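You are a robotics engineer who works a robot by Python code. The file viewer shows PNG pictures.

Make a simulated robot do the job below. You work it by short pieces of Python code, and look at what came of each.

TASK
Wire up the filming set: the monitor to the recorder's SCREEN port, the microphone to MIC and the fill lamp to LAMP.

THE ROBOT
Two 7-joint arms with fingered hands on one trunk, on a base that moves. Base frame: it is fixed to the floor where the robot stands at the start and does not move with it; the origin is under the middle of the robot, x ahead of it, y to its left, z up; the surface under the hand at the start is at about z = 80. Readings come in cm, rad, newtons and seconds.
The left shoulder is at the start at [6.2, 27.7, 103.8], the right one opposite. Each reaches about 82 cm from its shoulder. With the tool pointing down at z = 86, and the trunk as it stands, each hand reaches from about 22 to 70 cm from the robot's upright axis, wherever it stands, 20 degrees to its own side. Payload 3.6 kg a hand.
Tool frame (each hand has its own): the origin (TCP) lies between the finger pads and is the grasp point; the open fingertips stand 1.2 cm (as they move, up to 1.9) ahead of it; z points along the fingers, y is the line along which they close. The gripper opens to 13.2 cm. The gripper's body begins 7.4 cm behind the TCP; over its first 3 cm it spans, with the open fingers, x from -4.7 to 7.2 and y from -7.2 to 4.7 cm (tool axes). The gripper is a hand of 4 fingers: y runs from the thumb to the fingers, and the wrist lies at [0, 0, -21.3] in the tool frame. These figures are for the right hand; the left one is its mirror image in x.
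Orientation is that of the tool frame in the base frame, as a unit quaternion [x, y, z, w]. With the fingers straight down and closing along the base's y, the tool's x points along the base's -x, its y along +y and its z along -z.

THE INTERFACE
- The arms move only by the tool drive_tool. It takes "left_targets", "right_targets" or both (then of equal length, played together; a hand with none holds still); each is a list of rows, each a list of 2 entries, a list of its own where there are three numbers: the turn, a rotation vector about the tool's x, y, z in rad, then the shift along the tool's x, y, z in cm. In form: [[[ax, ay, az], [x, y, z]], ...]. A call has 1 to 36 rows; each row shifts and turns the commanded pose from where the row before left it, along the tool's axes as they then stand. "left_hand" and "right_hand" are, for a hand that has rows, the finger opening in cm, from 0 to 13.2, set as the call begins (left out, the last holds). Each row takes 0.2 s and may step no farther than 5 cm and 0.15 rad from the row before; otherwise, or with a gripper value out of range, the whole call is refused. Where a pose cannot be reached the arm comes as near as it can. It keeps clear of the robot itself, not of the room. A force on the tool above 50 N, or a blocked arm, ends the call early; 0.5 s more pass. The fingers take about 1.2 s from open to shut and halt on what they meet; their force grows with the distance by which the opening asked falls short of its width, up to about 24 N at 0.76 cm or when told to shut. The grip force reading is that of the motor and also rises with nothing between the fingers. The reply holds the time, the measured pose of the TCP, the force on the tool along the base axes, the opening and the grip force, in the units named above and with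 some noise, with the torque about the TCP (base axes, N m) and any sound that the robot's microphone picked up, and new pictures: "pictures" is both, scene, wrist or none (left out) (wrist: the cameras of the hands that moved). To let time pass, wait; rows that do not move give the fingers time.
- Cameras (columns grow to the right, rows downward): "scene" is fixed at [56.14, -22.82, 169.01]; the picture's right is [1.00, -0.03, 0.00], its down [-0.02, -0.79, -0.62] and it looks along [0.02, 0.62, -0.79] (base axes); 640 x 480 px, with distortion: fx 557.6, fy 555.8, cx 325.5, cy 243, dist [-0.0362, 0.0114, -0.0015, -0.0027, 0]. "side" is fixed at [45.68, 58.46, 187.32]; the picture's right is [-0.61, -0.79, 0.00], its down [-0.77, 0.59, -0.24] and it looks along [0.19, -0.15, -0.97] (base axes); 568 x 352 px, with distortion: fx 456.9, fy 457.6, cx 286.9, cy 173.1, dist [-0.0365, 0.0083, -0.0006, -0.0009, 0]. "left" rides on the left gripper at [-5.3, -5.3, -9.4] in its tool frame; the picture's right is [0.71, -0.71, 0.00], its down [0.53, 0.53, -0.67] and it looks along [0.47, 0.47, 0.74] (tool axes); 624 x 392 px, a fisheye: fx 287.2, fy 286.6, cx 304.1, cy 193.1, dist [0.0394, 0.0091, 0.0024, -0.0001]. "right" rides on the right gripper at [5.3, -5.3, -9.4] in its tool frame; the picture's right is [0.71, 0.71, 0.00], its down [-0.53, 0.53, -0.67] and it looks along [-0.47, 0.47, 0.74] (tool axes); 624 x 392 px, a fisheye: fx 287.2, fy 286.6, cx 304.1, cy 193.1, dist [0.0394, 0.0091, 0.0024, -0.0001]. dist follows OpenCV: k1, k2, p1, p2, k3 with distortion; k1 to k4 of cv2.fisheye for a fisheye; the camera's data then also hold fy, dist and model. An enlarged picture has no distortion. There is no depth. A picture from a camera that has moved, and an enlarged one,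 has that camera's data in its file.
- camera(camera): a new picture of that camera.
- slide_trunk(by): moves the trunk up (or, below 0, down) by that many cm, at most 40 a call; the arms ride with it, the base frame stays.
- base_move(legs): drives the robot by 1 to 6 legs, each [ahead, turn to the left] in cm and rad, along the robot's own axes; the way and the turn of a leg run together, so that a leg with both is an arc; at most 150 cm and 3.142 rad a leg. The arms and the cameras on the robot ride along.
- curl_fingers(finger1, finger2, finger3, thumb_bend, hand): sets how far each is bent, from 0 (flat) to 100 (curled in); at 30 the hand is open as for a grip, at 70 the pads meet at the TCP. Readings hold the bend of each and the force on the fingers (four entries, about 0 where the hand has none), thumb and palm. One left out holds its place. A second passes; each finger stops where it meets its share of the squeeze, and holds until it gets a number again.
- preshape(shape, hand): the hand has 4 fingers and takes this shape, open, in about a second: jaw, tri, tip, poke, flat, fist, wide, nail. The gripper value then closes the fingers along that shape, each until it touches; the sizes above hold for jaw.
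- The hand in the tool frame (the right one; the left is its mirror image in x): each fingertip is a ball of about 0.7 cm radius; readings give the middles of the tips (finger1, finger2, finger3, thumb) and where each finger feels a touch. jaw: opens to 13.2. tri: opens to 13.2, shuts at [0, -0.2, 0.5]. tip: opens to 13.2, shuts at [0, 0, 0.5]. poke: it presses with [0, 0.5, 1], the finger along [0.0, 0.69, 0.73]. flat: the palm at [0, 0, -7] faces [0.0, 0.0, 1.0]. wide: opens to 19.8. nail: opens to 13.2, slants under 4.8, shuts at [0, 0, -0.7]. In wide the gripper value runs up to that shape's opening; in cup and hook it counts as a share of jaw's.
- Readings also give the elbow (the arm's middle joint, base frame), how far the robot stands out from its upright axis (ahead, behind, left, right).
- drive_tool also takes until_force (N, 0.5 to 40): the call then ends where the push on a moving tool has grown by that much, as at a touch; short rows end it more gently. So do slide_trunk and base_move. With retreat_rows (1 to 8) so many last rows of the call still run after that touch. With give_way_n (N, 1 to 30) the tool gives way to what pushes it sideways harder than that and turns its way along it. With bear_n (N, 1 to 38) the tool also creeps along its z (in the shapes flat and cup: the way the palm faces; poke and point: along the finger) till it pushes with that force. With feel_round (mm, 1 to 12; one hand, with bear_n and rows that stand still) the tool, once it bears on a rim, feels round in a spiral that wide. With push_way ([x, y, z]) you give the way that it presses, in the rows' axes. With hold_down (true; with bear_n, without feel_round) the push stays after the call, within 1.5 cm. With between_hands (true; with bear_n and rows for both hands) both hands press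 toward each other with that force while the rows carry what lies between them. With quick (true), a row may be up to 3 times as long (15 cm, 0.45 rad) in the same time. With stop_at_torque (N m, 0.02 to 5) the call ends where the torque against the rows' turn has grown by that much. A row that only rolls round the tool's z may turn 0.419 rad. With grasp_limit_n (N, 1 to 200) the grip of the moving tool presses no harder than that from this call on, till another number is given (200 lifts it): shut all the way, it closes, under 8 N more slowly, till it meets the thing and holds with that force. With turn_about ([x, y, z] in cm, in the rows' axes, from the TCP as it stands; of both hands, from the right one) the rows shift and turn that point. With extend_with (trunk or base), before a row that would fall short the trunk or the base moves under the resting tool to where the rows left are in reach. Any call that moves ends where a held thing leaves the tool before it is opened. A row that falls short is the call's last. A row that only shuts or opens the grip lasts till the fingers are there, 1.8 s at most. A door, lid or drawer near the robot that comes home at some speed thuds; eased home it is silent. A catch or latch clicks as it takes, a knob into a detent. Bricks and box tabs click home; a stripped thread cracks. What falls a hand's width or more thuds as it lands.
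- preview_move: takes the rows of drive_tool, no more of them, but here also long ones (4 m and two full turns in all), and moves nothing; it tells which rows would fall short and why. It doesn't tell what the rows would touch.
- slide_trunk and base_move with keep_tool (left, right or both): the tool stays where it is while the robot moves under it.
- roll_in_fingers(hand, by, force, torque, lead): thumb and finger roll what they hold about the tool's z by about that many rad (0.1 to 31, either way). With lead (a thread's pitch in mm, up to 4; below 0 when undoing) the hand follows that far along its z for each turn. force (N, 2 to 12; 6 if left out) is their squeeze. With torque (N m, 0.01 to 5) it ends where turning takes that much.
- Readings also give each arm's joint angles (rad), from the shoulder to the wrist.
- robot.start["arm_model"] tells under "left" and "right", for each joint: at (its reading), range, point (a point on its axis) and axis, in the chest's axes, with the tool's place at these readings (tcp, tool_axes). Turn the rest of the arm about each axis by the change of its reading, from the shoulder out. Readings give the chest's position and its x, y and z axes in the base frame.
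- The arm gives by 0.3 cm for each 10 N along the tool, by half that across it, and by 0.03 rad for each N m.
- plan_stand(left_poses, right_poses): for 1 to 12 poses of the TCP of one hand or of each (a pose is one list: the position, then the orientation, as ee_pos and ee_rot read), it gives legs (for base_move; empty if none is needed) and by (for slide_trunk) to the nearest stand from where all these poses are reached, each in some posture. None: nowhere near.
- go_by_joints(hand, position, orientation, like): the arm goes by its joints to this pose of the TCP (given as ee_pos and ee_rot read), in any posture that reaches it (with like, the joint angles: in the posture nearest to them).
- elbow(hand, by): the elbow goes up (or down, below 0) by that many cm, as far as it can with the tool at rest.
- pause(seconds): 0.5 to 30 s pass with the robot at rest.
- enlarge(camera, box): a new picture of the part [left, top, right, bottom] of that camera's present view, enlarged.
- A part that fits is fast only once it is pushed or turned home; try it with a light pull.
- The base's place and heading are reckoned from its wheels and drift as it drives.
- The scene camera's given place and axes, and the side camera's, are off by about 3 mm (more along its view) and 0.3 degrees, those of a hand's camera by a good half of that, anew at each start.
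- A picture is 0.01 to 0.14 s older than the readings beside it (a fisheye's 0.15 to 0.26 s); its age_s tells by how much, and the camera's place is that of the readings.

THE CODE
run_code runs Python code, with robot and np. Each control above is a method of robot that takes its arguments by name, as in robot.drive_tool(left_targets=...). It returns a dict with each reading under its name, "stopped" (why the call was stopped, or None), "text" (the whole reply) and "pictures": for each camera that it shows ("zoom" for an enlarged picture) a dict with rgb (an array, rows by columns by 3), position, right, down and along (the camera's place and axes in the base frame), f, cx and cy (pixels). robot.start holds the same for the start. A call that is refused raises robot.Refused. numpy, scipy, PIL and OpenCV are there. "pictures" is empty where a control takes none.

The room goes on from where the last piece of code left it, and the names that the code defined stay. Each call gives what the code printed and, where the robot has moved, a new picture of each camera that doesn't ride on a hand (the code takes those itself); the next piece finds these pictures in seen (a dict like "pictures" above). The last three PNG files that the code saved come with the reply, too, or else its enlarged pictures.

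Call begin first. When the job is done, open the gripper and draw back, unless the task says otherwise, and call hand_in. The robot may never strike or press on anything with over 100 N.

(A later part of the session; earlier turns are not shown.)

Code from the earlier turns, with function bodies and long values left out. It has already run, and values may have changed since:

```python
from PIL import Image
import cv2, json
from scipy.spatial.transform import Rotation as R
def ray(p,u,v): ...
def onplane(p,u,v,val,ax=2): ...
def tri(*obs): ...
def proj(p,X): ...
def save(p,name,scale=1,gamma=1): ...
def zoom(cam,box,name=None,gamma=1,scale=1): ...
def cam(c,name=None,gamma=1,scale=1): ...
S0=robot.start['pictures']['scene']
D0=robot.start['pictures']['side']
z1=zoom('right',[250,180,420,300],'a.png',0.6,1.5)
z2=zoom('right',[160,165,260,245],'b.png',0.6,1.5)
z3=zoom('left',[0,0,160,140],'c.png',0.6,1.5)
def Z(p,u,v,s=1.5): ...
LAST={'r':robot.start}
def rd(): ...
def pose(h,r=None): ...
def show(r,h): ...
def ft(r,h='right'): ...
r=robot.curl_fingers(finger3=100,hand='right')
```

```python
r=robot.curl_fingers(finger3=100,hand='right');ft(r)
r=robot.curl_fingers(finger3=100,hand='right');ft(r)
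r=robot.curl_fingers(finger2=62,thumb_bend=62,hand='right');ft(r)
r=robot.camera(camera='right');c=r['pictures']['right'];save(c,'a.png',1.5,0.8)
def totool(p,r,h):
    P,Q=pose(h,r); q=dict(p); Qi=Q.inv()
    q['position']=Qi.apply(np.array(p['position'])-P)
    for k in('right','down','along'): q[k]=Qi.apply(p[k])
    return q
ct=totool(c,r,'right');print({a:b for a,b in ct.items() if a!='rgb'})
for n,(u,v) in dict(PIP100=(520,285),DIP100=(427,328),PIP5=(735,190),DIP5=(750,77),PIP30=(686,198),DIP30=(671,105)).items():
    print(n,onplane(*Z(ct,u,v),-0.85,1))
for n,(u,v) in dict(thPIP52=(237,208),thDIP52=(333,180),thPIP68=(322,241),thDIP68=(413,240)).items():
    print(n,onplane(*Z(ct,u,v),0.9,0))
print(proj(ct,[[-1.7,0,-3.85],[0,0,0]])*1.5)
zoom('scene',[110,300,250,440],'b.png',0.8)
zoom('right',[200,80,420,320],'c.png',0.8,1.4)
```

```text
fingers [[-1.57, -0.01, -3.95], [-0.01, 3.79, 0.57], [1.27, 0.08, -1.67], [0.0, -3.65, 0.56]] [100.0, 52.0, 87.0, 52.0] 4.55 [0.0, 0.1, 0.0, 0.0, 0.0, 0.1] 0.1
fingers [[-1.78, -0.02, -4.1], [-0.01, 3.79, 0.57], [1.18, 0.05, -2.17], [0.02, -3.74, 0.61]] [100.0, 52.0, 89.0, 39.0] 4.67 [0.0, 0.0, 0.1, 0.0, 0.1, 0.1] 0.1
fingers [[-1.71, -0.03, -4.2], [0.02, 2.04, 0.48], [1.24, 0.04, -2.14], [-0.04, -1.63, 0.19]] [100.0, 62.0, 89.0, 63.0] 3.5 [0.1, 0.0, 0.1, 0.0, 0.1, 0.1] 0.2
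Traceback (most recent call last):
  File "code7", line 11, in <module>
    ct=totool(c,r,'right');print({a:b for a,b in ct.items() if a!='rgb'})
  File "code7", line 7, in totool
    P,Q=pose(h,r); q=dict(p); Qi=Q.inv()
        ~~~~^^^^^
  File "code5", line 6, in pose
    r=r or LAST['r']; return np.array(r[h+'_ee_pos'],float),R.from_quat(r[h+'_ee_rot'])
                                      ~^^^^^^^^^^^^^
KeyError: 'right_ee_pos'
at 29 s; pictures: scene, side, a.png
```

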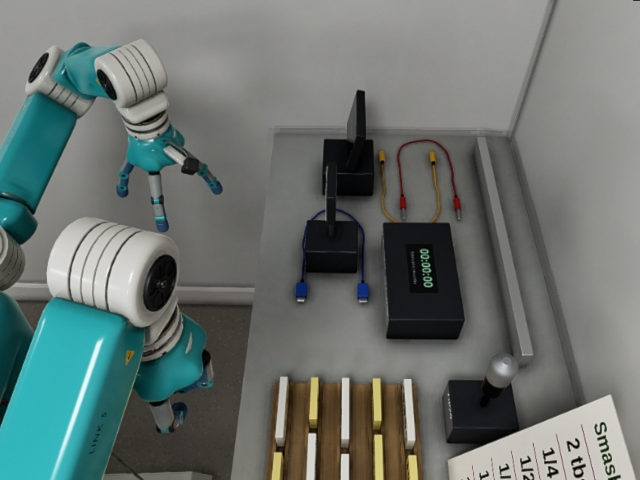

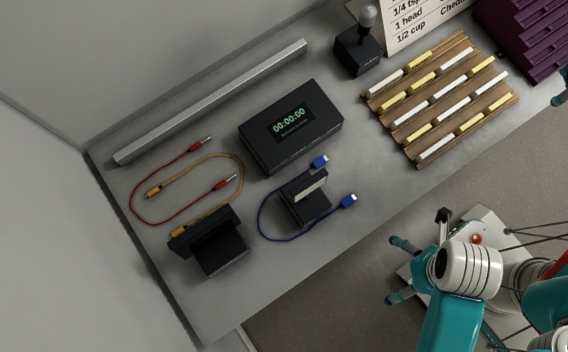

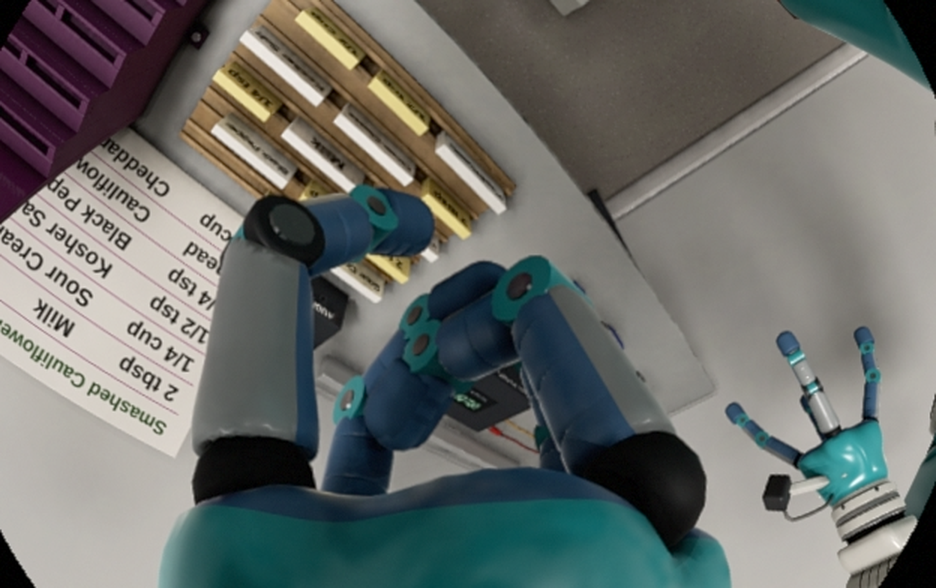

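```python
print(r.keys())
def rd():
    r=robot.pause(seconds=0.5); LAST['r']=r; return r
r=rd()
ct=totool(c,r,'right');print({a:b for a,b in ct.items() if a!='rgb'})
for n,(u,v) in dict(PIP100=(520,285),DIP100=(427,328),PIP5=(735,190),DIP5=(750,77),PIP30=(686,198),DIP30=(671,105),f3PIP=(347,400),f3DIP=(415,314)).items():
    print(n,onplane(*Z(ct,u,v),-0.85,1))
for n,(u,v) in dict(thPIP52=(237,208),thDIP52=(333,180),thPIP68=(322,241),thDIP68=(413,240)).items():
    print(n,onplane(*Z(ct,u,v),0.9,0))
print(proj(ct,[[-1.7,0,-3.85],[0,0,0]])*1.5)
zoom('scene',[110,300,250,440],'b.png',0.8)
zoom('right',[200,80,420,320],'c.png',0.8,1.4)
```

```text
dict_keys(['stopped', 'text', 'taken', 'pictures'])
{'position': array([ 5.357, -5.342, -9.349]), 'right': array([0.708, 0.706, 0.004]), 'down': array([-0.523,  0.528, -0.669]), 'along': array([-0.474,  0.472,  0.743]), 'f': 287.2, 'cx': 304.1, 'cy': 193.1, 'fy': 286.6, 'dist': array([ 0.039,  0.009,  0.002, -0.   ]), 'model': 'fisheye', 'age_s': 0.216}
PIP100 [ 2.496 -0.85  -3.43 ]
DIP100 [-0.084 -0.85  -2.817]
PIP5 [ 6.395 -0.85  -4.505]
DIP5 [ 8.135 -0.85  -2.362]
PIP30 [ 5.753 -0.85  -4.029]
DIP30 [ 6.73  -0.85  -1.486]
f3PIP [-3.091 -0.85  -3.396]
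f3DIP [-0.577 -0.85  -2.034]
thPIP52 [ 0.9   -5.533 -4.186]
thDIP52 [ 0.9   -4.372 -1.841]
thPIP68 [ 0.9   -4.079 -3.644]
thDIP68 [ 0.9   -2.235 -1.805]
[[405.518 408.789]
 [456.748 267.129]]
at 30 s; pictures: scene, side, b.png, c.png
```

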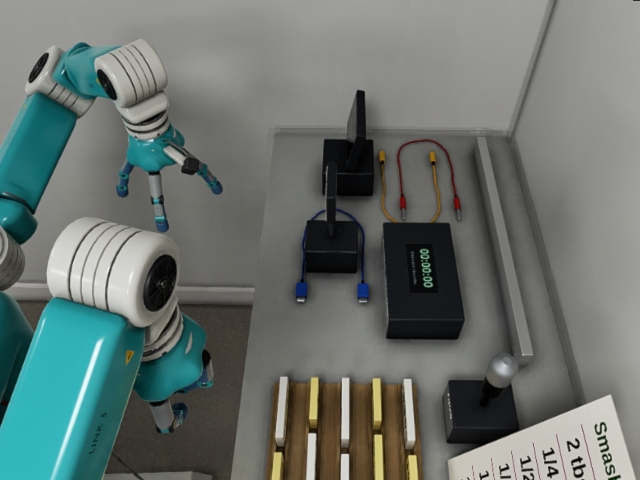

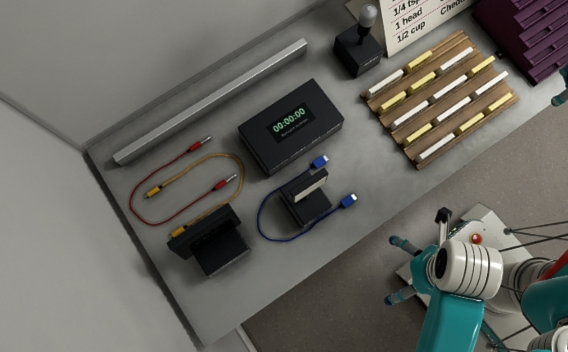

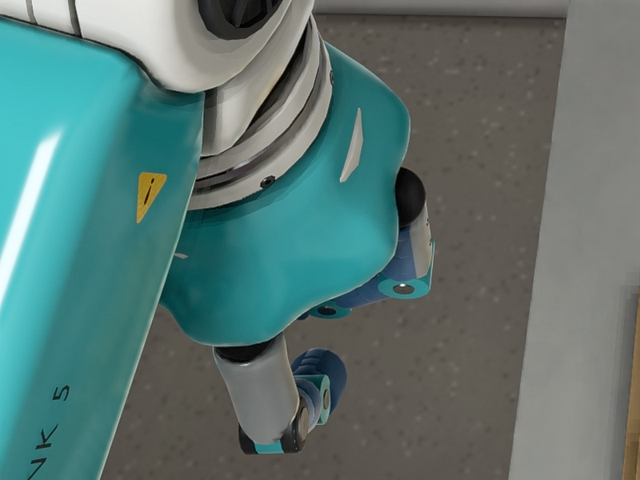

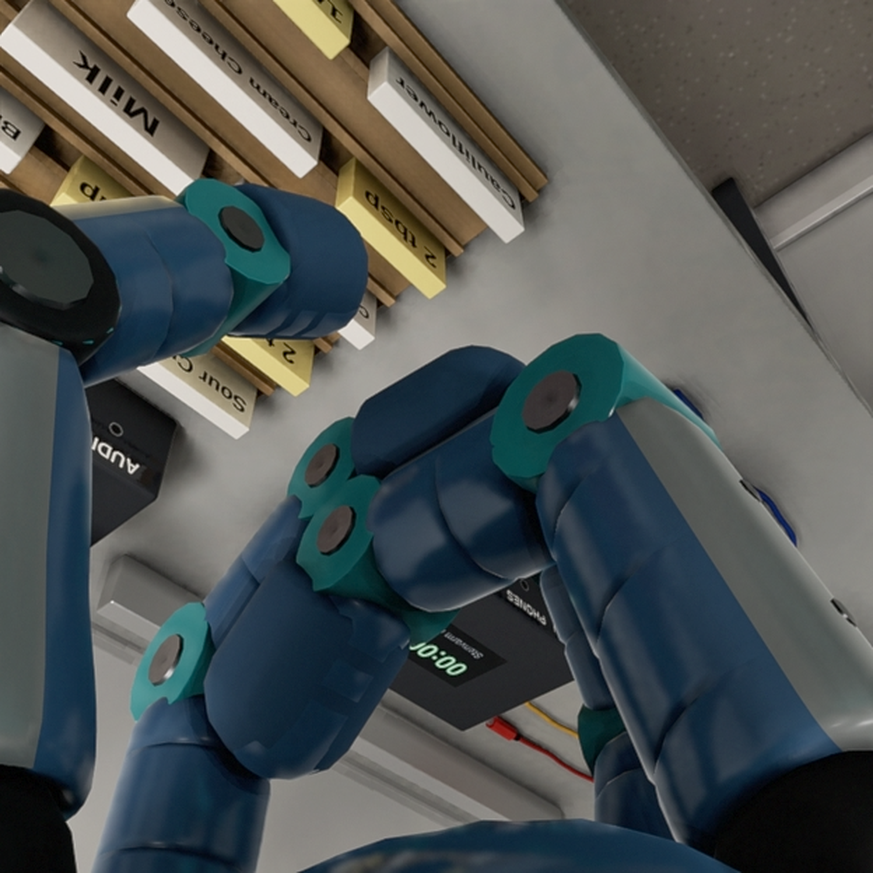

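```python
r=robot.preshape(shape='jaw',hand='right');ft(r)
zs1=zoom('scene',[290,80,450,200],'a.png',0.6,1.5)
zd1=zoom('side',[150,160,340,290],'b.png',0.6,1.7)
zd2=zoom('side',[320,0,568,175],'c.png',0.7,1.7)
```

```text
jaw [[6.7, -0.01, 0.76], [0.03, 7.26, 0.69], [-6.84, 0.01, 0.75], [0.08, -7.21, 0.63]] [33.0, 30.0, 32.0, 32.0] 12.61 [0.0, 0.0, 0.1, 0.0, 0.0, 0.0] 0.0
at 31 s; pictures: scene, side, a.png, b.png, c.png
```

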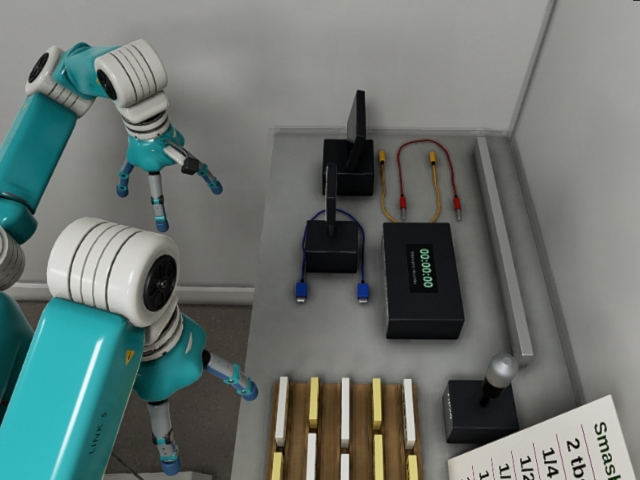

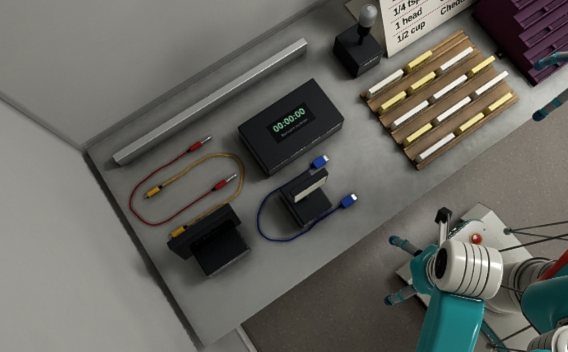

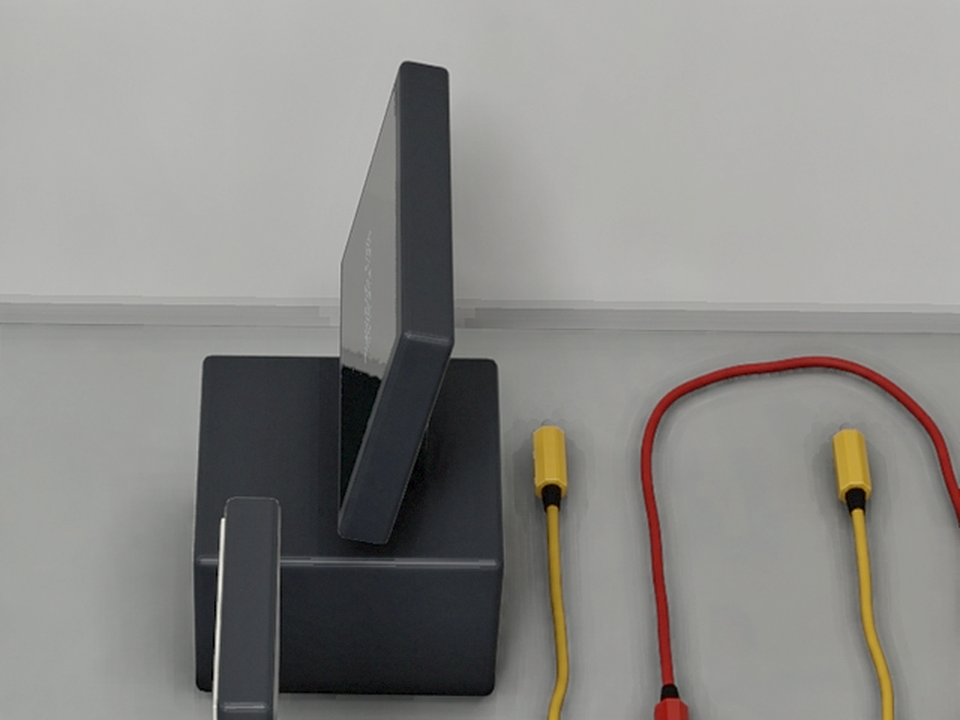

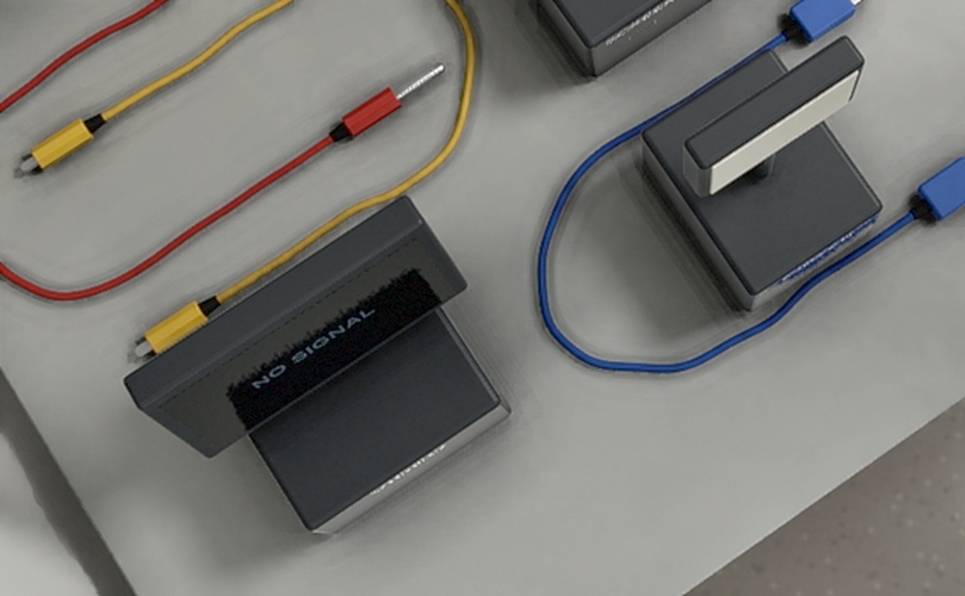

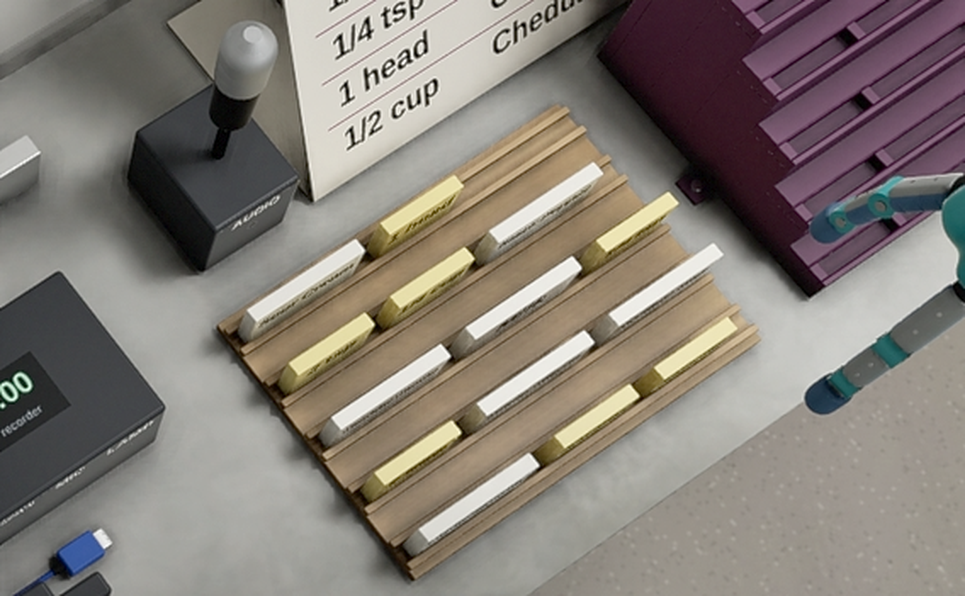

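```python
print('mon top far front',tri(Z(zs1,402,63),Z(zd1,140,405,1.7)),'back',tri(Z(zs1,448,69),Z(zd1,124,380,1.7)))
print('mon top near front',tri(Z(zs1,404,335),Z(zd1,422,222,1.7)),'back',tri(Z(zs1,452,343),Z(zd1,406,196,1.7)))
print('mon bottom near front',tri(Z(zs1,339,536),Z(zd1,467,287,1.7)))
print('mon base',tri(Z(zs1,197,561),Z(zd1,500,405,1.7)),tri(Z(zs1,204,357),Z(zd1,310,530,1.7)),onplane(*Z(zs1,502,565),86.6),onplane(*Z(zs1,496,361),86.6))
print('lamp head far',tri(Z(zs1,227,499),Z(zd1,704,170,1.7)),tri(Z(zs1,279,500),Z(zd1,685,141,1.7)))
print('lamp head near',tri(Z(zs1,220,707),Z(zd1,864,64,1.7)),tri(Z(zs1,272,707),Z(zd1,846,37,1.7)))
print('lamp head bottom',onplane(*Z(zd1,710,195,1.7),58.2,0))
print('lamp base',[onplane(*Z(zd1,u,v,1.7),86.8) for u,v in[(640,133),(767,47),(881,208),(752,296)]])
print('Sour cream top',tri(Z(zd2,246,310,1.7),(S0,411,379)),tri(Z(zd2,366,252,1.7),(S0,406,438)),tri(Z(z2,862,436),Z(zd2,246,310,1.7)),tri(Z(z2,503,181),Z(zd2,358,240,1.7)))
print('rack corners',[onplane(*Z(zd2,u,v,1.7),81) for u,v in[(218,330),(412,580),(560,106),(760,335)]])
print('sign bottom',onplane(*Z(zd2,313,198,1.7),80),'top corner scene',[onplane(S0,611,396,y,1) for y in(0,2,4)])
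print('purple',[onplane(*Z(zd2,u,v,1.7),80) for u,v in[(598,57),(808,296)]])
print('rail',tri((S0,477,137),(D0,119,163)),tri((S0,531,356),(D0,303,39)))
print('mic base',[onplane(*Z(zd2,u,v,1.7),86.8) for u,v in[(136,133),(200,236),(298,178)]])
```

```text
mon top far front (array([65.337, 71.966, 98.707]), [0.31, 0.31]) back (array([66.819, 71.976, 98.377]), [0.43, 0.43])
mon top near front (array([64.445, 58.025, 98.653]), [0.33, 0.33]) back (array([65.916, 57.907, 98.36 ]), [0.4, 0.4])
mon bottom near front (array([62.579, 58.122, 89.754]), [0.4, 0.4])
mon base (array([57.697, 60.214, 86.643]), [0.51, 0.51]) (array([58.353, 70.728, 86.761]), [0.41, 0.41]) [68.88  59.826 86.6  ] [69.566 70.446 86.6  ]
lamp head far (array([ 58.419,  47.458, 101.795]), [0.35, 0.35]) (array([ 59.901,  47.334, 101.818]), [0.38, 0.38])
lamp head near (array([ 57.926,  39.317, 101.735]), [0.37, 0.37]) (array([ 59.327,  39.196, 101.805]), [0.4, 0.4])
lamp head bottom [58.2   46.841 93.38 ]
lamp base [array([63.616, 46.858, 86.8  ]), array([63.237, 39.217, 86.8  ]), array([53.489, 39.821, 86.8  ]), array([53.941, 47.45 , 86.8  ])]
Sour cream top (array([70.737, 14.626, 84.982]), [0.41, 0.41]) (array([68.78 ,  4.98 , 85.379]), [0.38, 0.38]) (array([70.498, 14.443, 84.786]), [0.16, 0.16]) (array([69.697,  4.483, 85.015]), [0.19, 0.19])
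rack corners [array([71.315, 15.622, 81.   ]), array([48.04, 16.95, 81.  ]), array([ 69.505, -17.369,  81.   ]), array([ 46.357, -16.141,  81.   ])]
sign bottom [75.503  2.411 80.   ] top corner scene [array([ 88.105,   0.   , 111.477]), array([ 90.907,   2.   , 106.435]), array([ 93.708,   4.   , 101.393])]
purple [array([ 71.084, -23.417,  80.   ]), array([ 46.422, -21.973,  80.   ])]
rail (array([92.721, 72.555, 84.667]), [0.88, 0.88]) (array([91.565, 18.339, 84.12 ]), [0.46, 0.46])
mic base [array([85.46 , 12.793, 86.8  ]), array([76.278, 14.337, 86.8  ]), array([75.487,  5.784, 86.8  ])]
at 31 s; pictures: none, as the robot has not moved
```

```python
AM=robot.start['arm_model']
def fk(h,q,chest=None):
    m=AM[h]; pts=np.array(m['point']); ax=np.array(m['axis']); ax=ax/np.linalg.norm(ax,axis=1)[:,None]
    Rm=np.eye(3); t=np.zeros(3); P=[];A=[]
    for i in range(7):
        p=Rm@pts[i]+t; a=Rm@ax[i]; P.append(p);A.append(a)
        Ri=R.from_rotvec(a*(q[i]-m['at'][i])).as_matrix()
        Rm=Ri@Rm; t=Ri@(t-p)+p
    tcp=Rm@np.array(m['tcp'])+t; T=Rm@np.array(m['tool_axes']).T
    P=np.array(P);A=np.array(A)
    if chest is None: chest=(np.array(LAST['r']['chest position']),np.array(LAST['r']['chest axes']).T)
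    cp,cR=chest
    return cR@tcp+cp,cR@T,P@cR.T+cp,A@cR.T
def ori(yaw,tilt,front=+1):
    # a: horizontal direction (yaw, deg); tool z leans toward a by tilt; tool x = front*forward
    y=np.radians(yaw);t=np.radians(tilt)
    a=np.array([np.cos(y),np.sin(y),0]);u=np.array([0,0,1.])
    z=-np.cos(t)*u+np.sin(t)*a; x=front*(np.cos(t)*a+np.sin(t)*u)
    return R.from_matrix(np.stack([x,np.cross(z,x),z],1))
def rows_to(p0,q0,wps,step=3.0,astep=0.12,nmin=1):
    rows=[];p=np.array(p0,float);q=q0
    for (p1,q1) in wps:
        p1=p if p1 is None else np.array(p1,float); q1=q if q1 is None else q1
        rv=(q.inv()*q1).as_rotvec()
        n=max(nmin,int(np.ceil(np.linalg.norm(p1-p)/step-1e-6)),int(np.ceil(np.linalg.norm(rv)/astep-1e-6)))
        d=(p1-p)/n; dq=R.from_rotvec(rv/n)
        for i in range(n):
            rows.append([list(map(float,rv/n)),list(map(float,q.inv().apply(d)))]); q=q*dq
        p=p1;q=q1
    return rows
def mv(h,pos=None,rot=None,step=3.0,astep=0.12,hand=None,wps=None,quiet=False,nmin=1,**kw):
    p,q=pose(h)
    rows=rows_to(p,q,wps or [(pos,rot)],step,astep,nmin)
    while rows:
        a={h+'_targets':rows[:36]}; rows=rows[36:]
        if hand is not None: a[h+'_hand']=hand
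        r=robot.drive_tool(**a,**kw); LAST['r']=r
        if r['stopped']: break
    if not quiet or r['stopped']: show(r,h)
    return r
def rel(h,d,**kw):
    p,q=pose(h); return mv(h,p+np.array(d,float),None,**kw)
def prev(h,pos=None,rot=None,wps=None):
    p,q=pose(h); rows=rows_to(p,q,wps or [(pos,rot)],5,0.15)
    if len(rows)>36: rows=rows_to(p,q,wps or [(pos,rot)],12,0.4)
    r=robot.preview_move(**{h+'_targets':rows}); print(r['text']); return r
r=robot.slide_trunk(by=12);LAST['r']=r;print(r['text'])
for h in('left','right'):
    print(fk(h,r[h+'_joint angles'])[0],fk(h,r[h+'_joint angles'])[2])
prev('left',[35,25,118],ori(0,20,-1))
```

```text
t: 32.7
left_ee_pos: [33.19, 38.42, 117.65]
left_ee_rot: [0.001, 1.0, 0.0, 0.002]
left_contact_force: [0.0, -0.6, 0.5]
left_ft_torque: [-0.05, 0.02, -0.01]
left_grip_width: 13.18
left_grasp_force: 0.1
left_shape: jaw
left_bend: [30.0, 30.0, 30.0, 30.0]
left_finger forces: [0.1, 0.0, 0.0, 0.1, 0.0, 0.1]
left_fingertips: [[-7.32, -0.01, 0.54], [0.01, 7.35, 0.46], [7.23, -0.01, 0.51], [0.01, -7.27, 0.55]]
left_joint angles: [1.454, 1.634, -0.724, 1.969, -1.047, 2.007, -0.716]
left_elbow: [14.43, 55.69, 125.6]
right_ee_pos: [41.93, 0.13, 127.47]
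right_ee_rot: [0.002, 1.0, -0.001, -0.001]
right_contact_force: [-0.8, 0.1, 0.1]
right_ft_torque: [0.02, -0.02, 0.03]
right_grip_width: 13.18
right_grasp_force: 0.1
right_shape: jaw
right_bend: [30.0, 30.0, 30.0, 30.0]
right_finger forces: [0.0, 0.0, 0.0, 0.0, 0.0, 0.0]
right_fingertips: [[7.21, 0.02, 0.49], [0.12, 7.33, 0.59], [-7.31, -0.06, 0.5], [0.01, -7.35, 0.55]]
right_joint angles: [2.204, 0.41, -1.147, 0.941, 2.025, -2.012, -0.398]
right_elbow: [29.39, -21.9, 135.39]
trunk travel left (down, up): [-42.0, 25.6]
robot x, y, heading: [-0.07, -0.15, 0.001]
stands out: [50.0, 25.0, 62.8, 34.1]
chest position: [0.78, 0.02, 114.28]
chest axes: [[0.9995, -0.0001, -0.0314], [0.0001, 1.0, -0.0001], [0.0314, 0.0001, 0.9995]]
[ 33.121  38.398 117.929] [[  2.686  21.47  114.358]
 [  4.731  27.753 115.999]
 [  6.985  36.521 118.37 ]
 [ 14.428  55.971 125.581]
 [ 21.384  51.799 130.848]
 [ 32.995  38.44  139.217]
 [ 33.021  38.429 133.722]]
[ 41.809   0.152 127.551] [[  2.681 -21.44  114.362]
 [  4.392 -27.305 117.369]
 [ 12.059 -26.652 122.703]
 [ 29.486 -22.291 135.461]
 [ 34.95  -16.136 140.53 ]
 [ 41.877   0.189 148.84 ]
 [ 41.861   0.18  143.345]]
every row is in reach
left fingertips at the last pose, as now bent (base frame): [[41.9, 25.0, 120.3], [35.1, 32.3, 117.8], [28.2, 25.0, 115.3], [35.1, 17.7, 117.8]]
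at 33 s; pictures: scene, side
```

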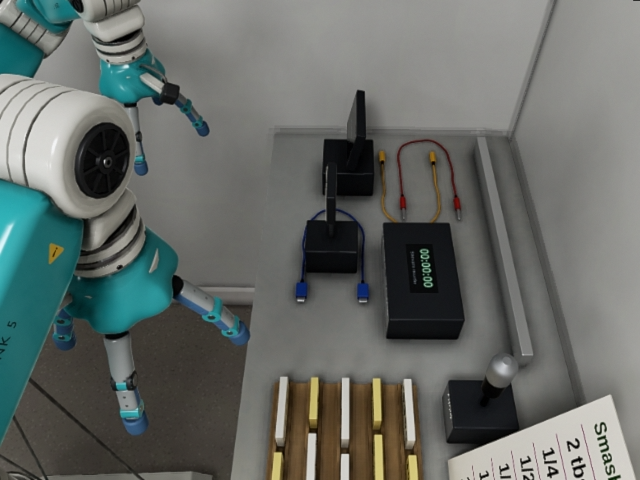

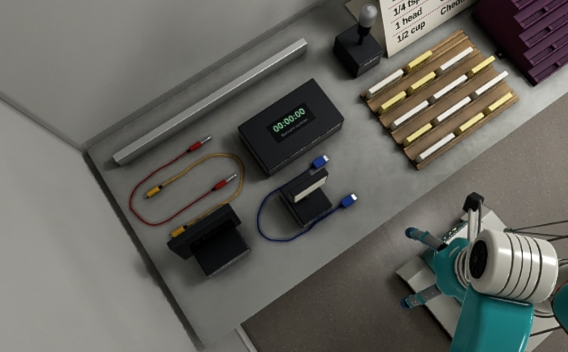

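```python
r=mv('left',[38,25,114],ori(0,25,-1))
r=robot.elbow(hand='left',by=-18);show(r,'left');print(r['stands out'],r['left_joint angles'])
cl=cam('left','a.png',0.7,1.5)
```

```text
t=34.3 left pos [ 37.98  25.05 114.12] z [ 0.413  0.002 -0.911] y [-0.002  1.     0.002] F [-0.5, -0.7, 0.3] w 13.18 g 0.1 elb [22.18, 51.96, 125.79] stop None
t=35.5 left pos [ 37.98  25.03 114.11] z [ 0.422  0.    -0.907] y [-0.002  1.    -0.   ] F [-1.1, -0.2, -0.1] w 13.18 g 0.0 elb [26.48, 50.07, 119.42] stop None
[49.9, 25.0, 57.4, 34.1] [1.311, 1.134, -0.464, 2.295, -1.522, 2.0, -0.204]
at 36 s; pictures: scene, side, a.png
```

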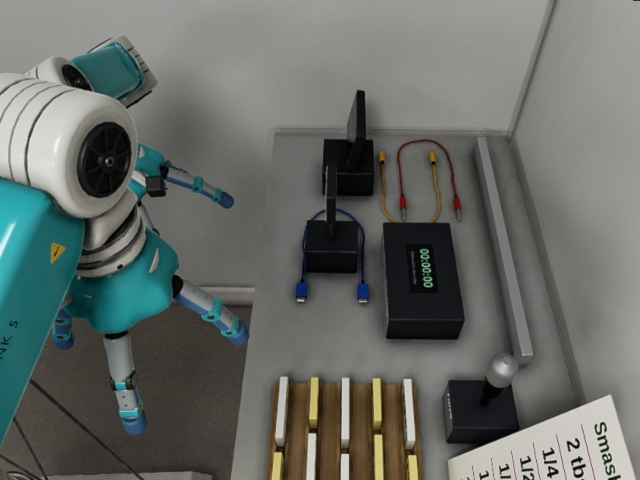

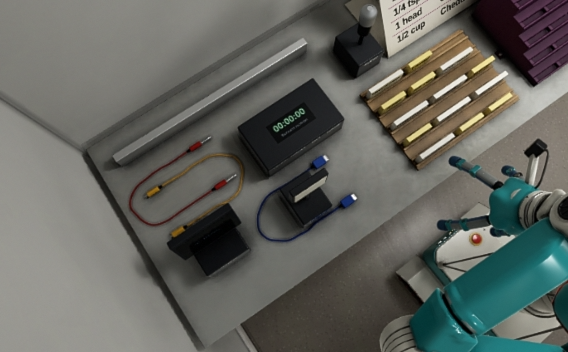

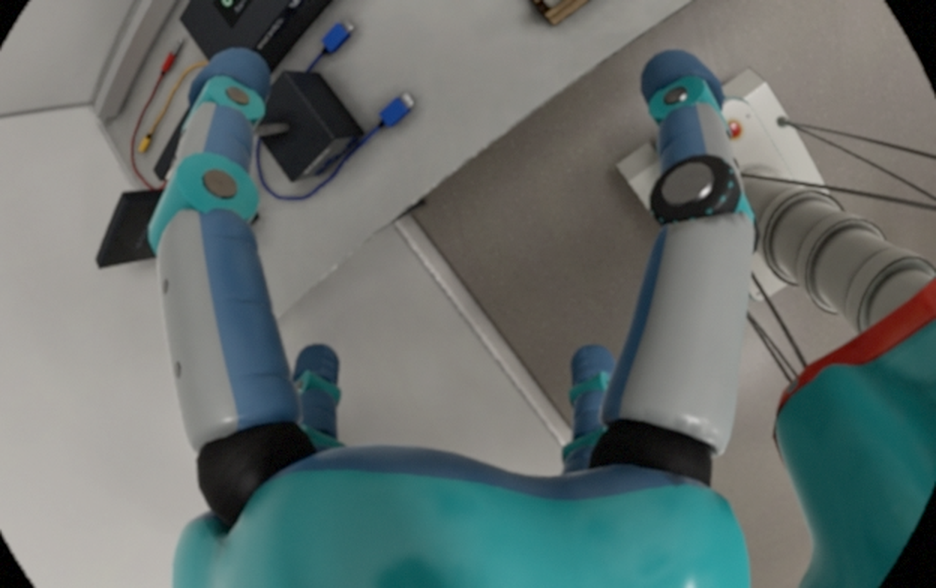

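```python
print('wall foot scene',onplane(S0,200,306,0),onplane(S0,40,303,0))
print('wall foot left cam',onplane(*Z(cl,410,215),0),onplane(*Z(cl,570,430),0),'leg',onplane(*Z(cl,424,202),0))
print('table edge',onplane(*Z(cl,690,0),80),onplane(*Z(cl,420,200),80),onplane(*Z(cl,285,312),80))
print('base corners',onplane(*Z(cl,617,163),8),onplane(*Z(cl,750,70),8))
def P7(p,q): return [list(map(float,p)),list(map(float,q.as_quat()))]
def P7f(p,q): return list(map(float,p))+list(map(float,q.as_quat()))
L=[P7f([70,43.5,84],ori(-3,15,-1)),P7f([56,66,84],ori(-3,15,-1)),P7f([76,16,84],ori(-25,15,-1)),P7f([49,45,84],ori(-3,15,-1)),P7f([66,28,84],ori(-3,15,-1))]
try:
    r=robot.plan_stand(left_poses=L);print(r['text'])
    r=robot.plan_stand(left_poses=[P7f([83,70,81],ori(87,20,-1)),P7f([86,56,81],ori(-93,15,-1))]);print(r['text'])
except Exception as e: print(e)
```

```text
wall foot scene [15.044 82.724  0.   ] [-42.336  85.585   0.   ]
wall foot left cam [50.838 82.295  0.   ] [-45.192  88.542   0.   ] leg [50.901 75.553  0.   ]
table edge [41.942  4.668 80.   ] [43.707 39.98  80.   ] [45.646 68.556 80.   ]
base corners [25.061 22.082  8.   ] [ 23.922 -21.231   8.   ]
legs: [[22.5, 0.0]]
by: 0.0
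legs: [[0.0, 0.644], [37.5, 0.0], [0.0, -0.906]]
by: 0.0
at 36 s; pictures: scene, side
```

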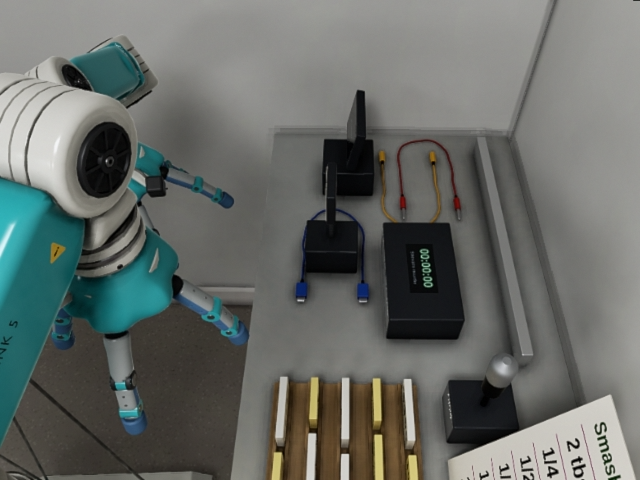

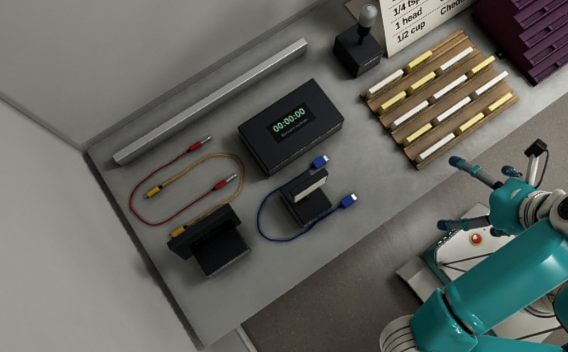

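```python
r=robot.base_move(legs=[[0,0.66],[22.8,0],[0,-0.70]]);LAST['r']=r;print(r['text'])
cl=cam('left','a.png',0.7,1.5);cr=cam('right','b.png',0.7,1.5)
```

```text
t: 41.4
left_ee_pos: [57.09, 38.79, 114.21]
left_ee_rot: [0.02, 0.977, -0.003, 0.214]
left_contact_force: [-0.3, -0.4, -0.5]
left_ft_torque: [0.03, 0.01, 0.03]
left_grip_width: 13.18
left_grasp_force: 0.2
left_shape: jaw
left_bend: [30.0, 30.0, 30.0, 30.0]
left_finger forces: [0.0, 0.1, 0.0, 0.0, 0.0, 0.0]
left_fingertips: [[-7.32, -0.01, 0.54], [0.01, 7.35, 0.46], [7.23, -0.01, 0.51], [0.01, -7.27, 0.55]]
left_joint angles: [1.312, 1.138, -0.464, 2.293, -1.52, 2.0, -0.208]
left_elbow: [46.62, 64.28, 119.55]
right_ee_pos: [59.83, 13.73, 127.49]
right_ee_rot: [0.023, 1.0, 0.0, -0.001]
right_contact_force: [-0.3, 0.1, 0.5]
right_ft_torque: [0.02, -0.02, 0.03]
right_grip_width: 13.18
right_grasp_force: 0.0
right_shape: jaw
right_bend: [30.0, 30.0, 30.0, 30.0]
right_finger forces: [0.1, 0.0, 0.0, 0.1, 0.0, 0.1]
right_fingertips: [[7.21, 0.02, 0.49], [0.12, 7.33, 0.59], [-7.31, -0.06, 0.5], [0.01, -7.35, 0.55]]
right_joint angles: [2.196, 0.414, -1.145, 0.956, 2.025, -2.005, -0.389]
right_elbow: [46.71, -8.45, 135.91]
trunk travel left (down, up): [-42.4, 25.2]
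robot x, y, heading: [17.9, 15.7, -0.041]
stands out: [49.9, 25.2, 57.4, 34.1]
chest position: [18.9, 15.36, 114.62]
chest axes: [[0.9986, -0.0446, -0.0295], [0.0446, 0.999, 0.0], [0.0295, -0.0013, 0.9996]]
at 41 s; pictures: scene, side, a.png, b.png
```

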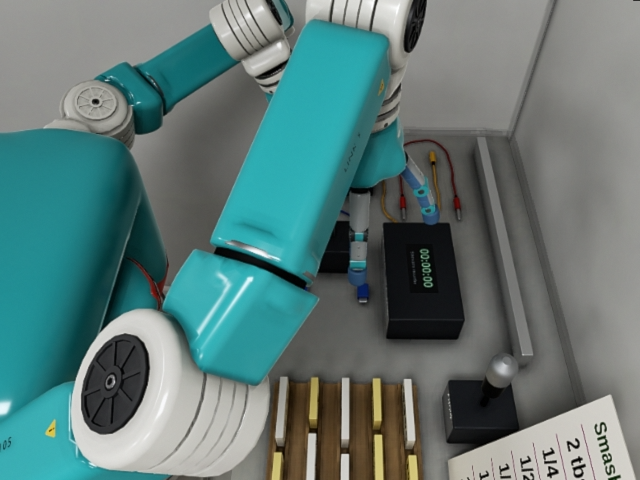

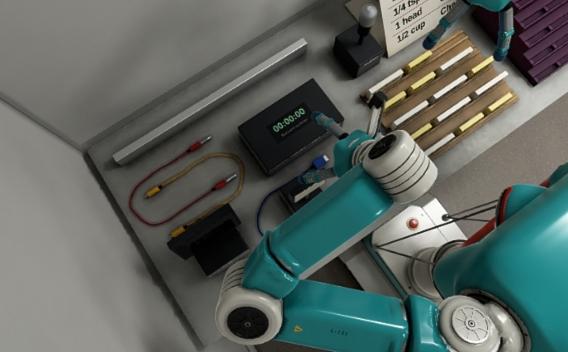

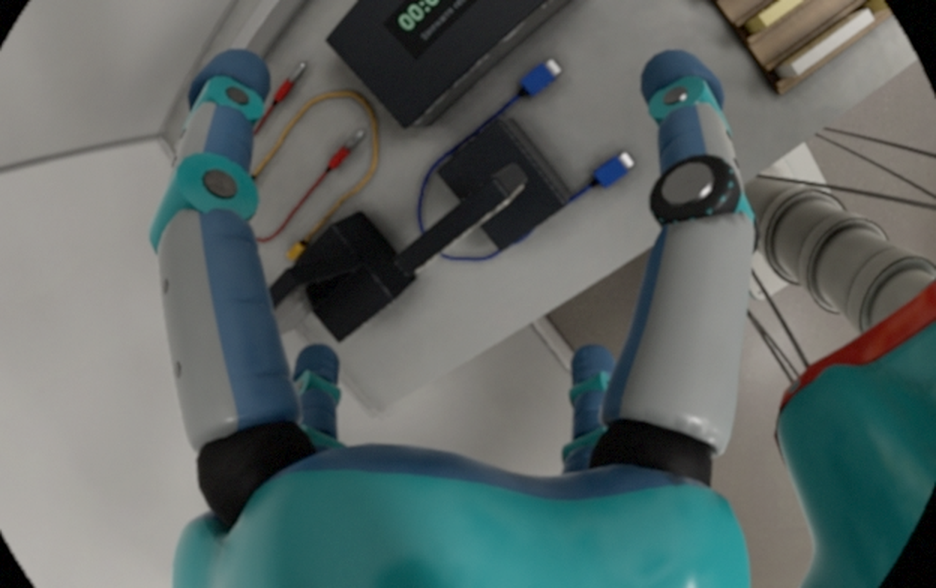

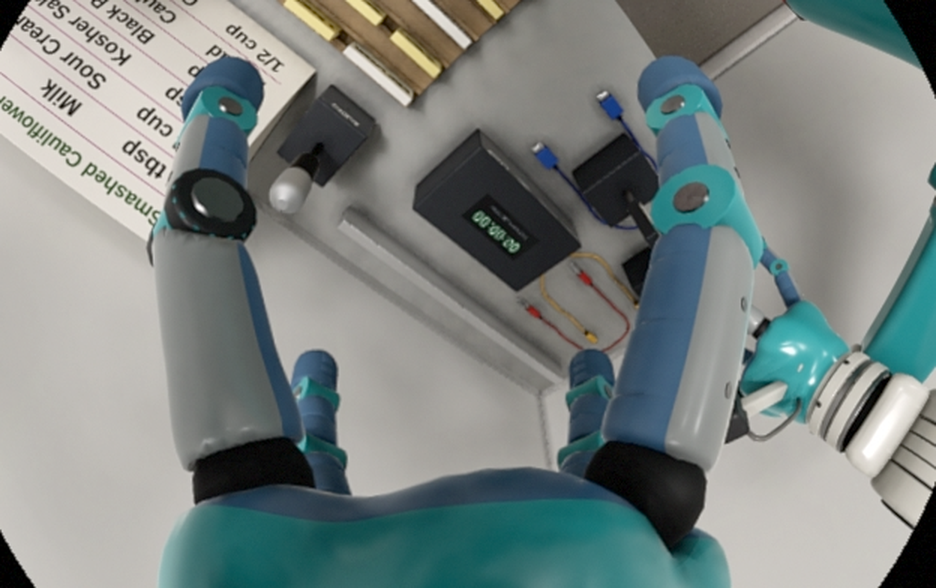

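```python
r=mv('right',[52,-2,126])
try:
    r=robot.go_by_joints(hand='right',position=[54,-6,120],orientation=list(ori(0,30,+1).as_quat()),like=[1.3,1.1,-0.46,2.2,-1.5,1.9,-0.2]);show(r,'right');print(r['right_joint angles'],r['text'][-300:])
except robot.Refused as e: print('refused',e)
```

```text
t=43.1 right pos [ 51.86  -1.88 125.99] z [-0.002  0.002 -1.   ] y [0.046 0.999 0.002] F [-0.2, -1.0, -0.3] w 13.18 g 0.1 elb [41.24, -26.6, 136.98] stop None
t=48.7 right pos [ 53.95  -6.04 120.1 ] z [ 0.499 -0.002 -0.867] y [-0.001 -1.     0.002] F [0.5, 1.0, 0.2] w 13.18 g 0.0 elb [41.43, -33.09, 128.74] stop None
[1.758, 1.182, -0.794, 2.248, -1.393, 1.824, -0.122] -0.122]
right_elbow: [41.43, -33.09, 128.74]
trunk travel left (down, up): [-42.4, 25.2]
robot x, y, heading: [17.9, 15.7, -0.041]
stands out: [45.8, 25.8, 57.5, 54.5]
chest position: [18.76, 15.35, 114.79]
chest axes: [[0.9986, -0.0446, -0.0295], [0.0447, 0.999, -0.0001], [0.0295, -0.0012, 0.9996]]
at 49 s; pictures: scene, side
```

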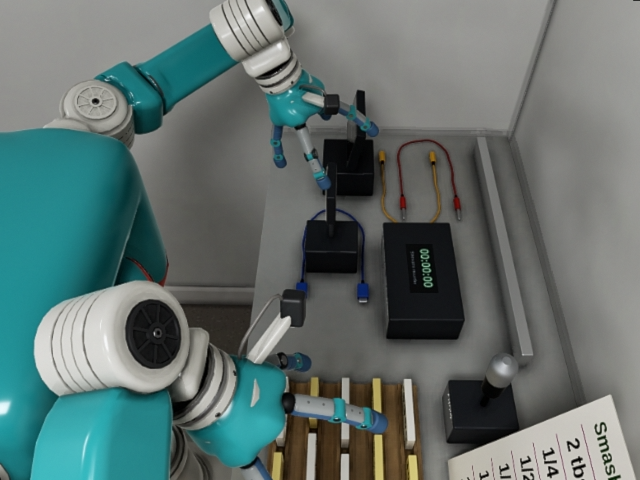

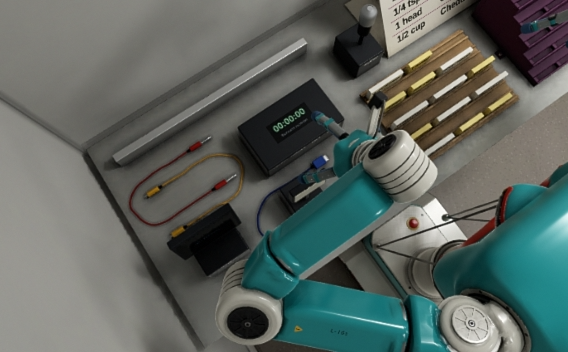

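```python
CAMT={'left':dict(position=np.array([-5.3,-5.3,-9.4])),'right':dict(position=np.array([5.3,-5.3,-9.4]))}
SIZE={'scene':(640,480),'side':(568,352),'left':(624,392),'right':(624,392)}
def zoomat(c,X,half=40,name=None,gamma=0.7,scale=1.5,base=None):
    b=base or (S0 if c=='scene' else D0 if c=='side' else cam(c))
    u,v=proj(b,X)[0]; W,H=SIZE[c]
    hw,hh=half,half
    if c=='scene': hh=half*0.75
    if c=='side': hh=half*0.62
    u=min(max(u,hw),W-hw);v=min(max(v,hh),H-hh)
    p=zoom(c,[round(u-hw),round(v-hh),round(u+hw),round(v+hh)])
    p=dict(p);p['cam']=c
    if c in('left','right'): p['pose']=pose(c)
    if name: save(p,name,scale,gamma)
    return p
def mosaic(ims,name,cols=3,w=480,gamma=0.7):
    t=[]
    for im in ims:
        im=im['rgb'] if isinstance(im,dict) else im
        im=(255*(im/255.)**gamma).astype(np.uint8)
        t.append(cv2.resize(im,(w,int(w*im.shape[0]/im.shape[1])),interpolation=cv2.INTER_AREA if w<im.shape[1] else cv2.INTER_CUBIC))
    H=max(i.shape[0] for i in t);rows=(len(t)+cols-1)//cols
    M=np.zeros((rows*H,cols*w,3),np.uint8)
    for k,i in enumerate(t): M[(k//cols)*H:(k//cols)*H+i.shape[0],(k%cols)*w:(k%cols+1)*w]=i
    Image.fromarray(M).save(name)
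DISP=np.array([75,35,86.7])
VL=[]
for p,yaw,tilt in [([66,30,110],0,30),([72,36,110],0,15),([70,40,110],-45,20),([72,42,110],-90,15),([68,28,110],45,20),([72,28,108],80,15)]:
    r=mv('left',p,ori(yaw,tilt,-1)); rd()
    VL.append(zoomat('left',DISP,70)); print(r['left_joint angles'])
mosaic(VL,'a.png')
```

```text
t=50.7 left pos [ 65.66  29.94 110.26] z [ 0.502  0.001 -0.865] y [-0.002  1.    -0.001] F [-0.4, 0.4, -0.5] w 13.18 g 0.1 elb [50.7, 57.98, 122.51] stop None
[1.573, 0.976, -1.002, 2.073, -1.803, 1.709, -0.138]
t=52.4 left pos [ 72.16  36.09 110.11] z [ 0.258  0.    -0.966] y [0. 1. 0.] F [-0.1, 0.9, 0.0] w 13.18 g 0.1 elb [50.66, 58.5, 122.34] stop None
[1.55, 0.988, -1.002, 1.625, -1.625, 1.726, -0.571]
t=54.7 left pos [ 70.05  39.85 110.01] z [ 0.241 -0.241 -0.94 ] y [0.71  0.704 0.001] F [-0.5, 0.6, 0.2] w 13.18 g 0.1 elb [46.16, 64.82, 120.39] stop None
[1.365, 1.201, -0.841, 1.74, -1.454, 1.562, -1.452]
t=57.0 left pos [ 71.97  42.   109.9 ] z [-0.004 -0.258 -0.966] y [ 1.    -0.006 -0.002] F [0.0, 0.3, -1.3] w 13.18 g 0.0 elb [49.19, 61.37, 119.78] stop None
[1.414, 1.065, -0.848, 1.365, -1.36, 1.792, -2.429]
t=61.9 left pos [ 68.11  28.08 110.  ] z [ 0.243  0.242 -0.939] y [-0.71   0.704 -0.002] F [0.0, -0.1, -0.7] w 13.18 g 0.0 elb [52.37, 50.07, 128.66] stop None
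[1.871, 0.771, -1.372, 1.625, -1.51, 1.752, 0.478]
t=64.0 left pos [ 71.9   27.76 107.95] z [ 0.039  0.255 -0.966] y [-0.985  0.17   0.005] F [0.2, -0.2, -0.2] w 13.18 g 0.2 elb [53.67, 45.82, 126.47] stop None
[1.836, 0.618, -1.414, 1.222, -1.429, 1.815, 0.827]
at 64 s; pictures: scene, side, a.png
```

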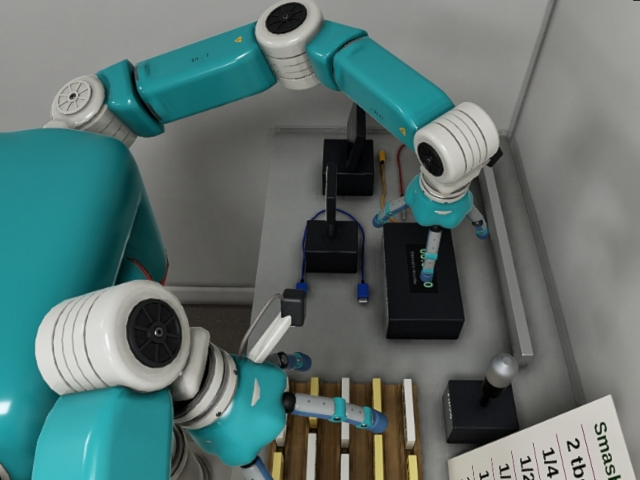

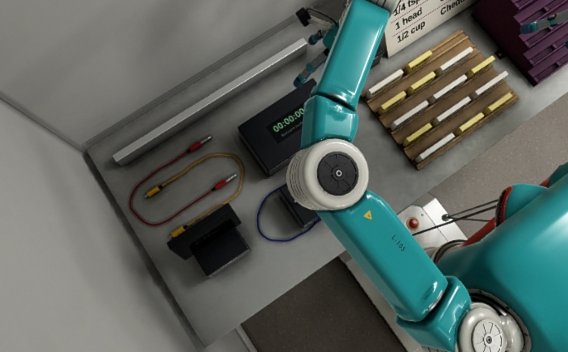

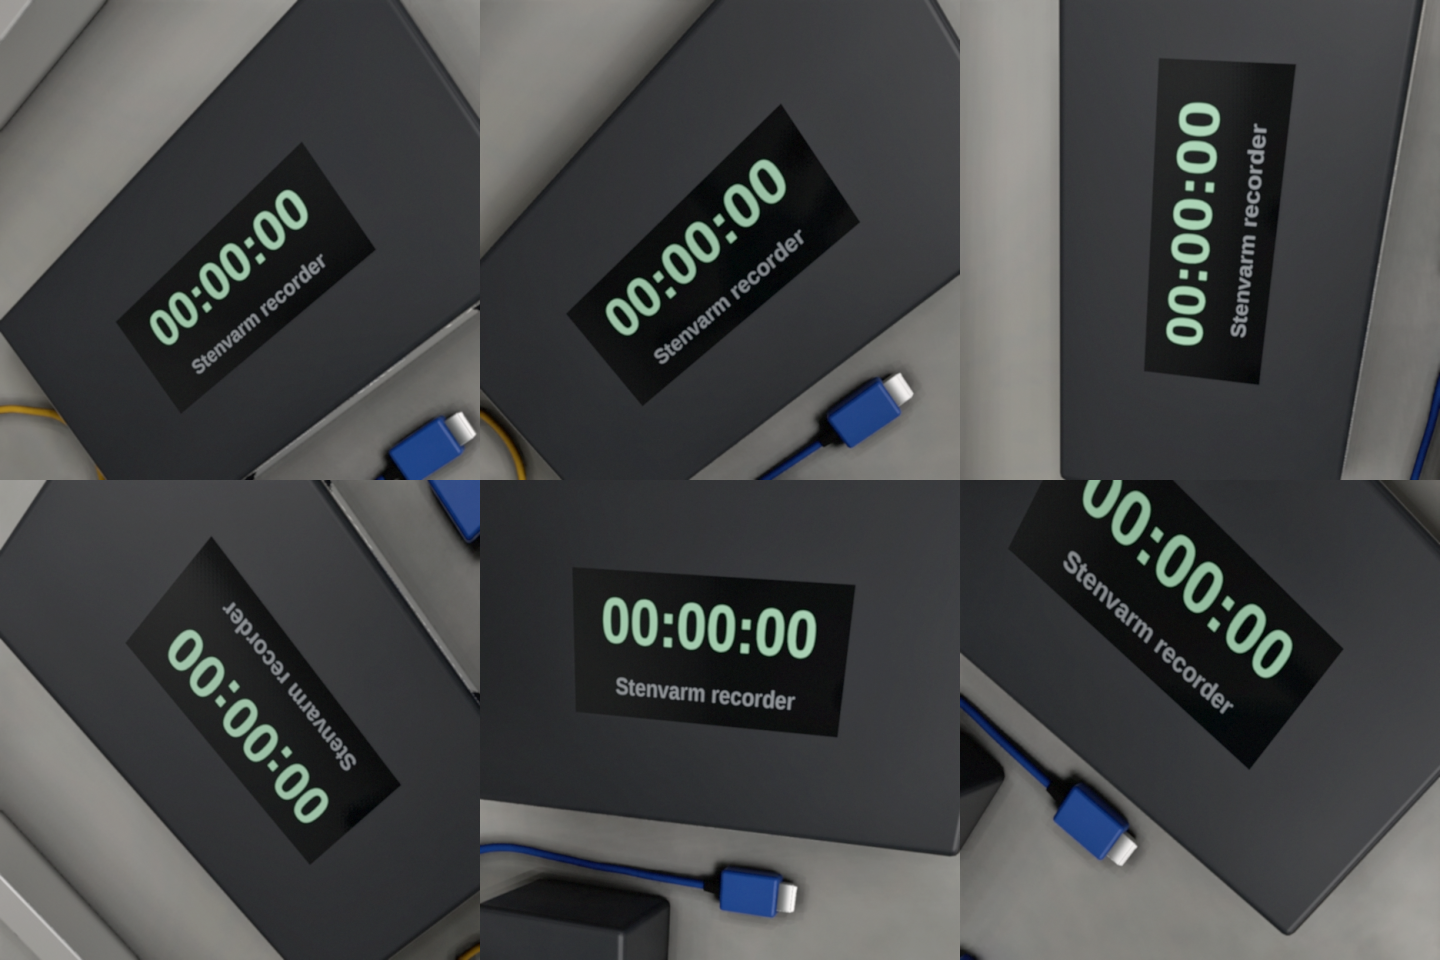

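```python
for p,yaw,tilt in [([74,33,96],45,10),([75,35,95],0,10),([75,37,96],-50,10)]:
    r=mv('left',p,ori(yaw,tilt,-1)); rd()
    VL.append(zoomat('left',DISP,100)); print(r['left_joint angles'])
mosaic(VL[6:],'a.png')
```

```text
t=66.1 left pos [73.94 33.29 96.01] z [ 0.125  0.125 -0.984] y [-0.704  0.71   0.   ] F [0.2, -0.7, -0.4] w 13.18 g 0.1 elb [53.51, 53.31, 119.99] stop None
[1.581, 0.799, -1.435, 1.452, -1.604, 1.489, 0.232]
t=68.4 left pos [75.1  34.88 94.96] z [ 0.171  0.004 -0.985] y [0.004 1.    0.004] F [0.0, 0.2, -0.1] w 13.18 g 0.0 elb [52.25, 56.22, 119.31] stop None
[1.515, 0.892, -1.398, 1.494, -1.611, 1.358, -0.606]
t=71.0 left pos [75.21 36.99 96.09] z [ 0.111 -0.135 -0.985] y [ 0.768  0.641 -0.002] F [0.0, 0.0, -0.3] w 13.18 g 0.0 elb [50.76, 58.85, 119.17] stop None
[1.459, 0.972, -1.328, 1.454, -1.473, 1.325, -1.625]
at 72 s; pictures: scene, side, a.png
```

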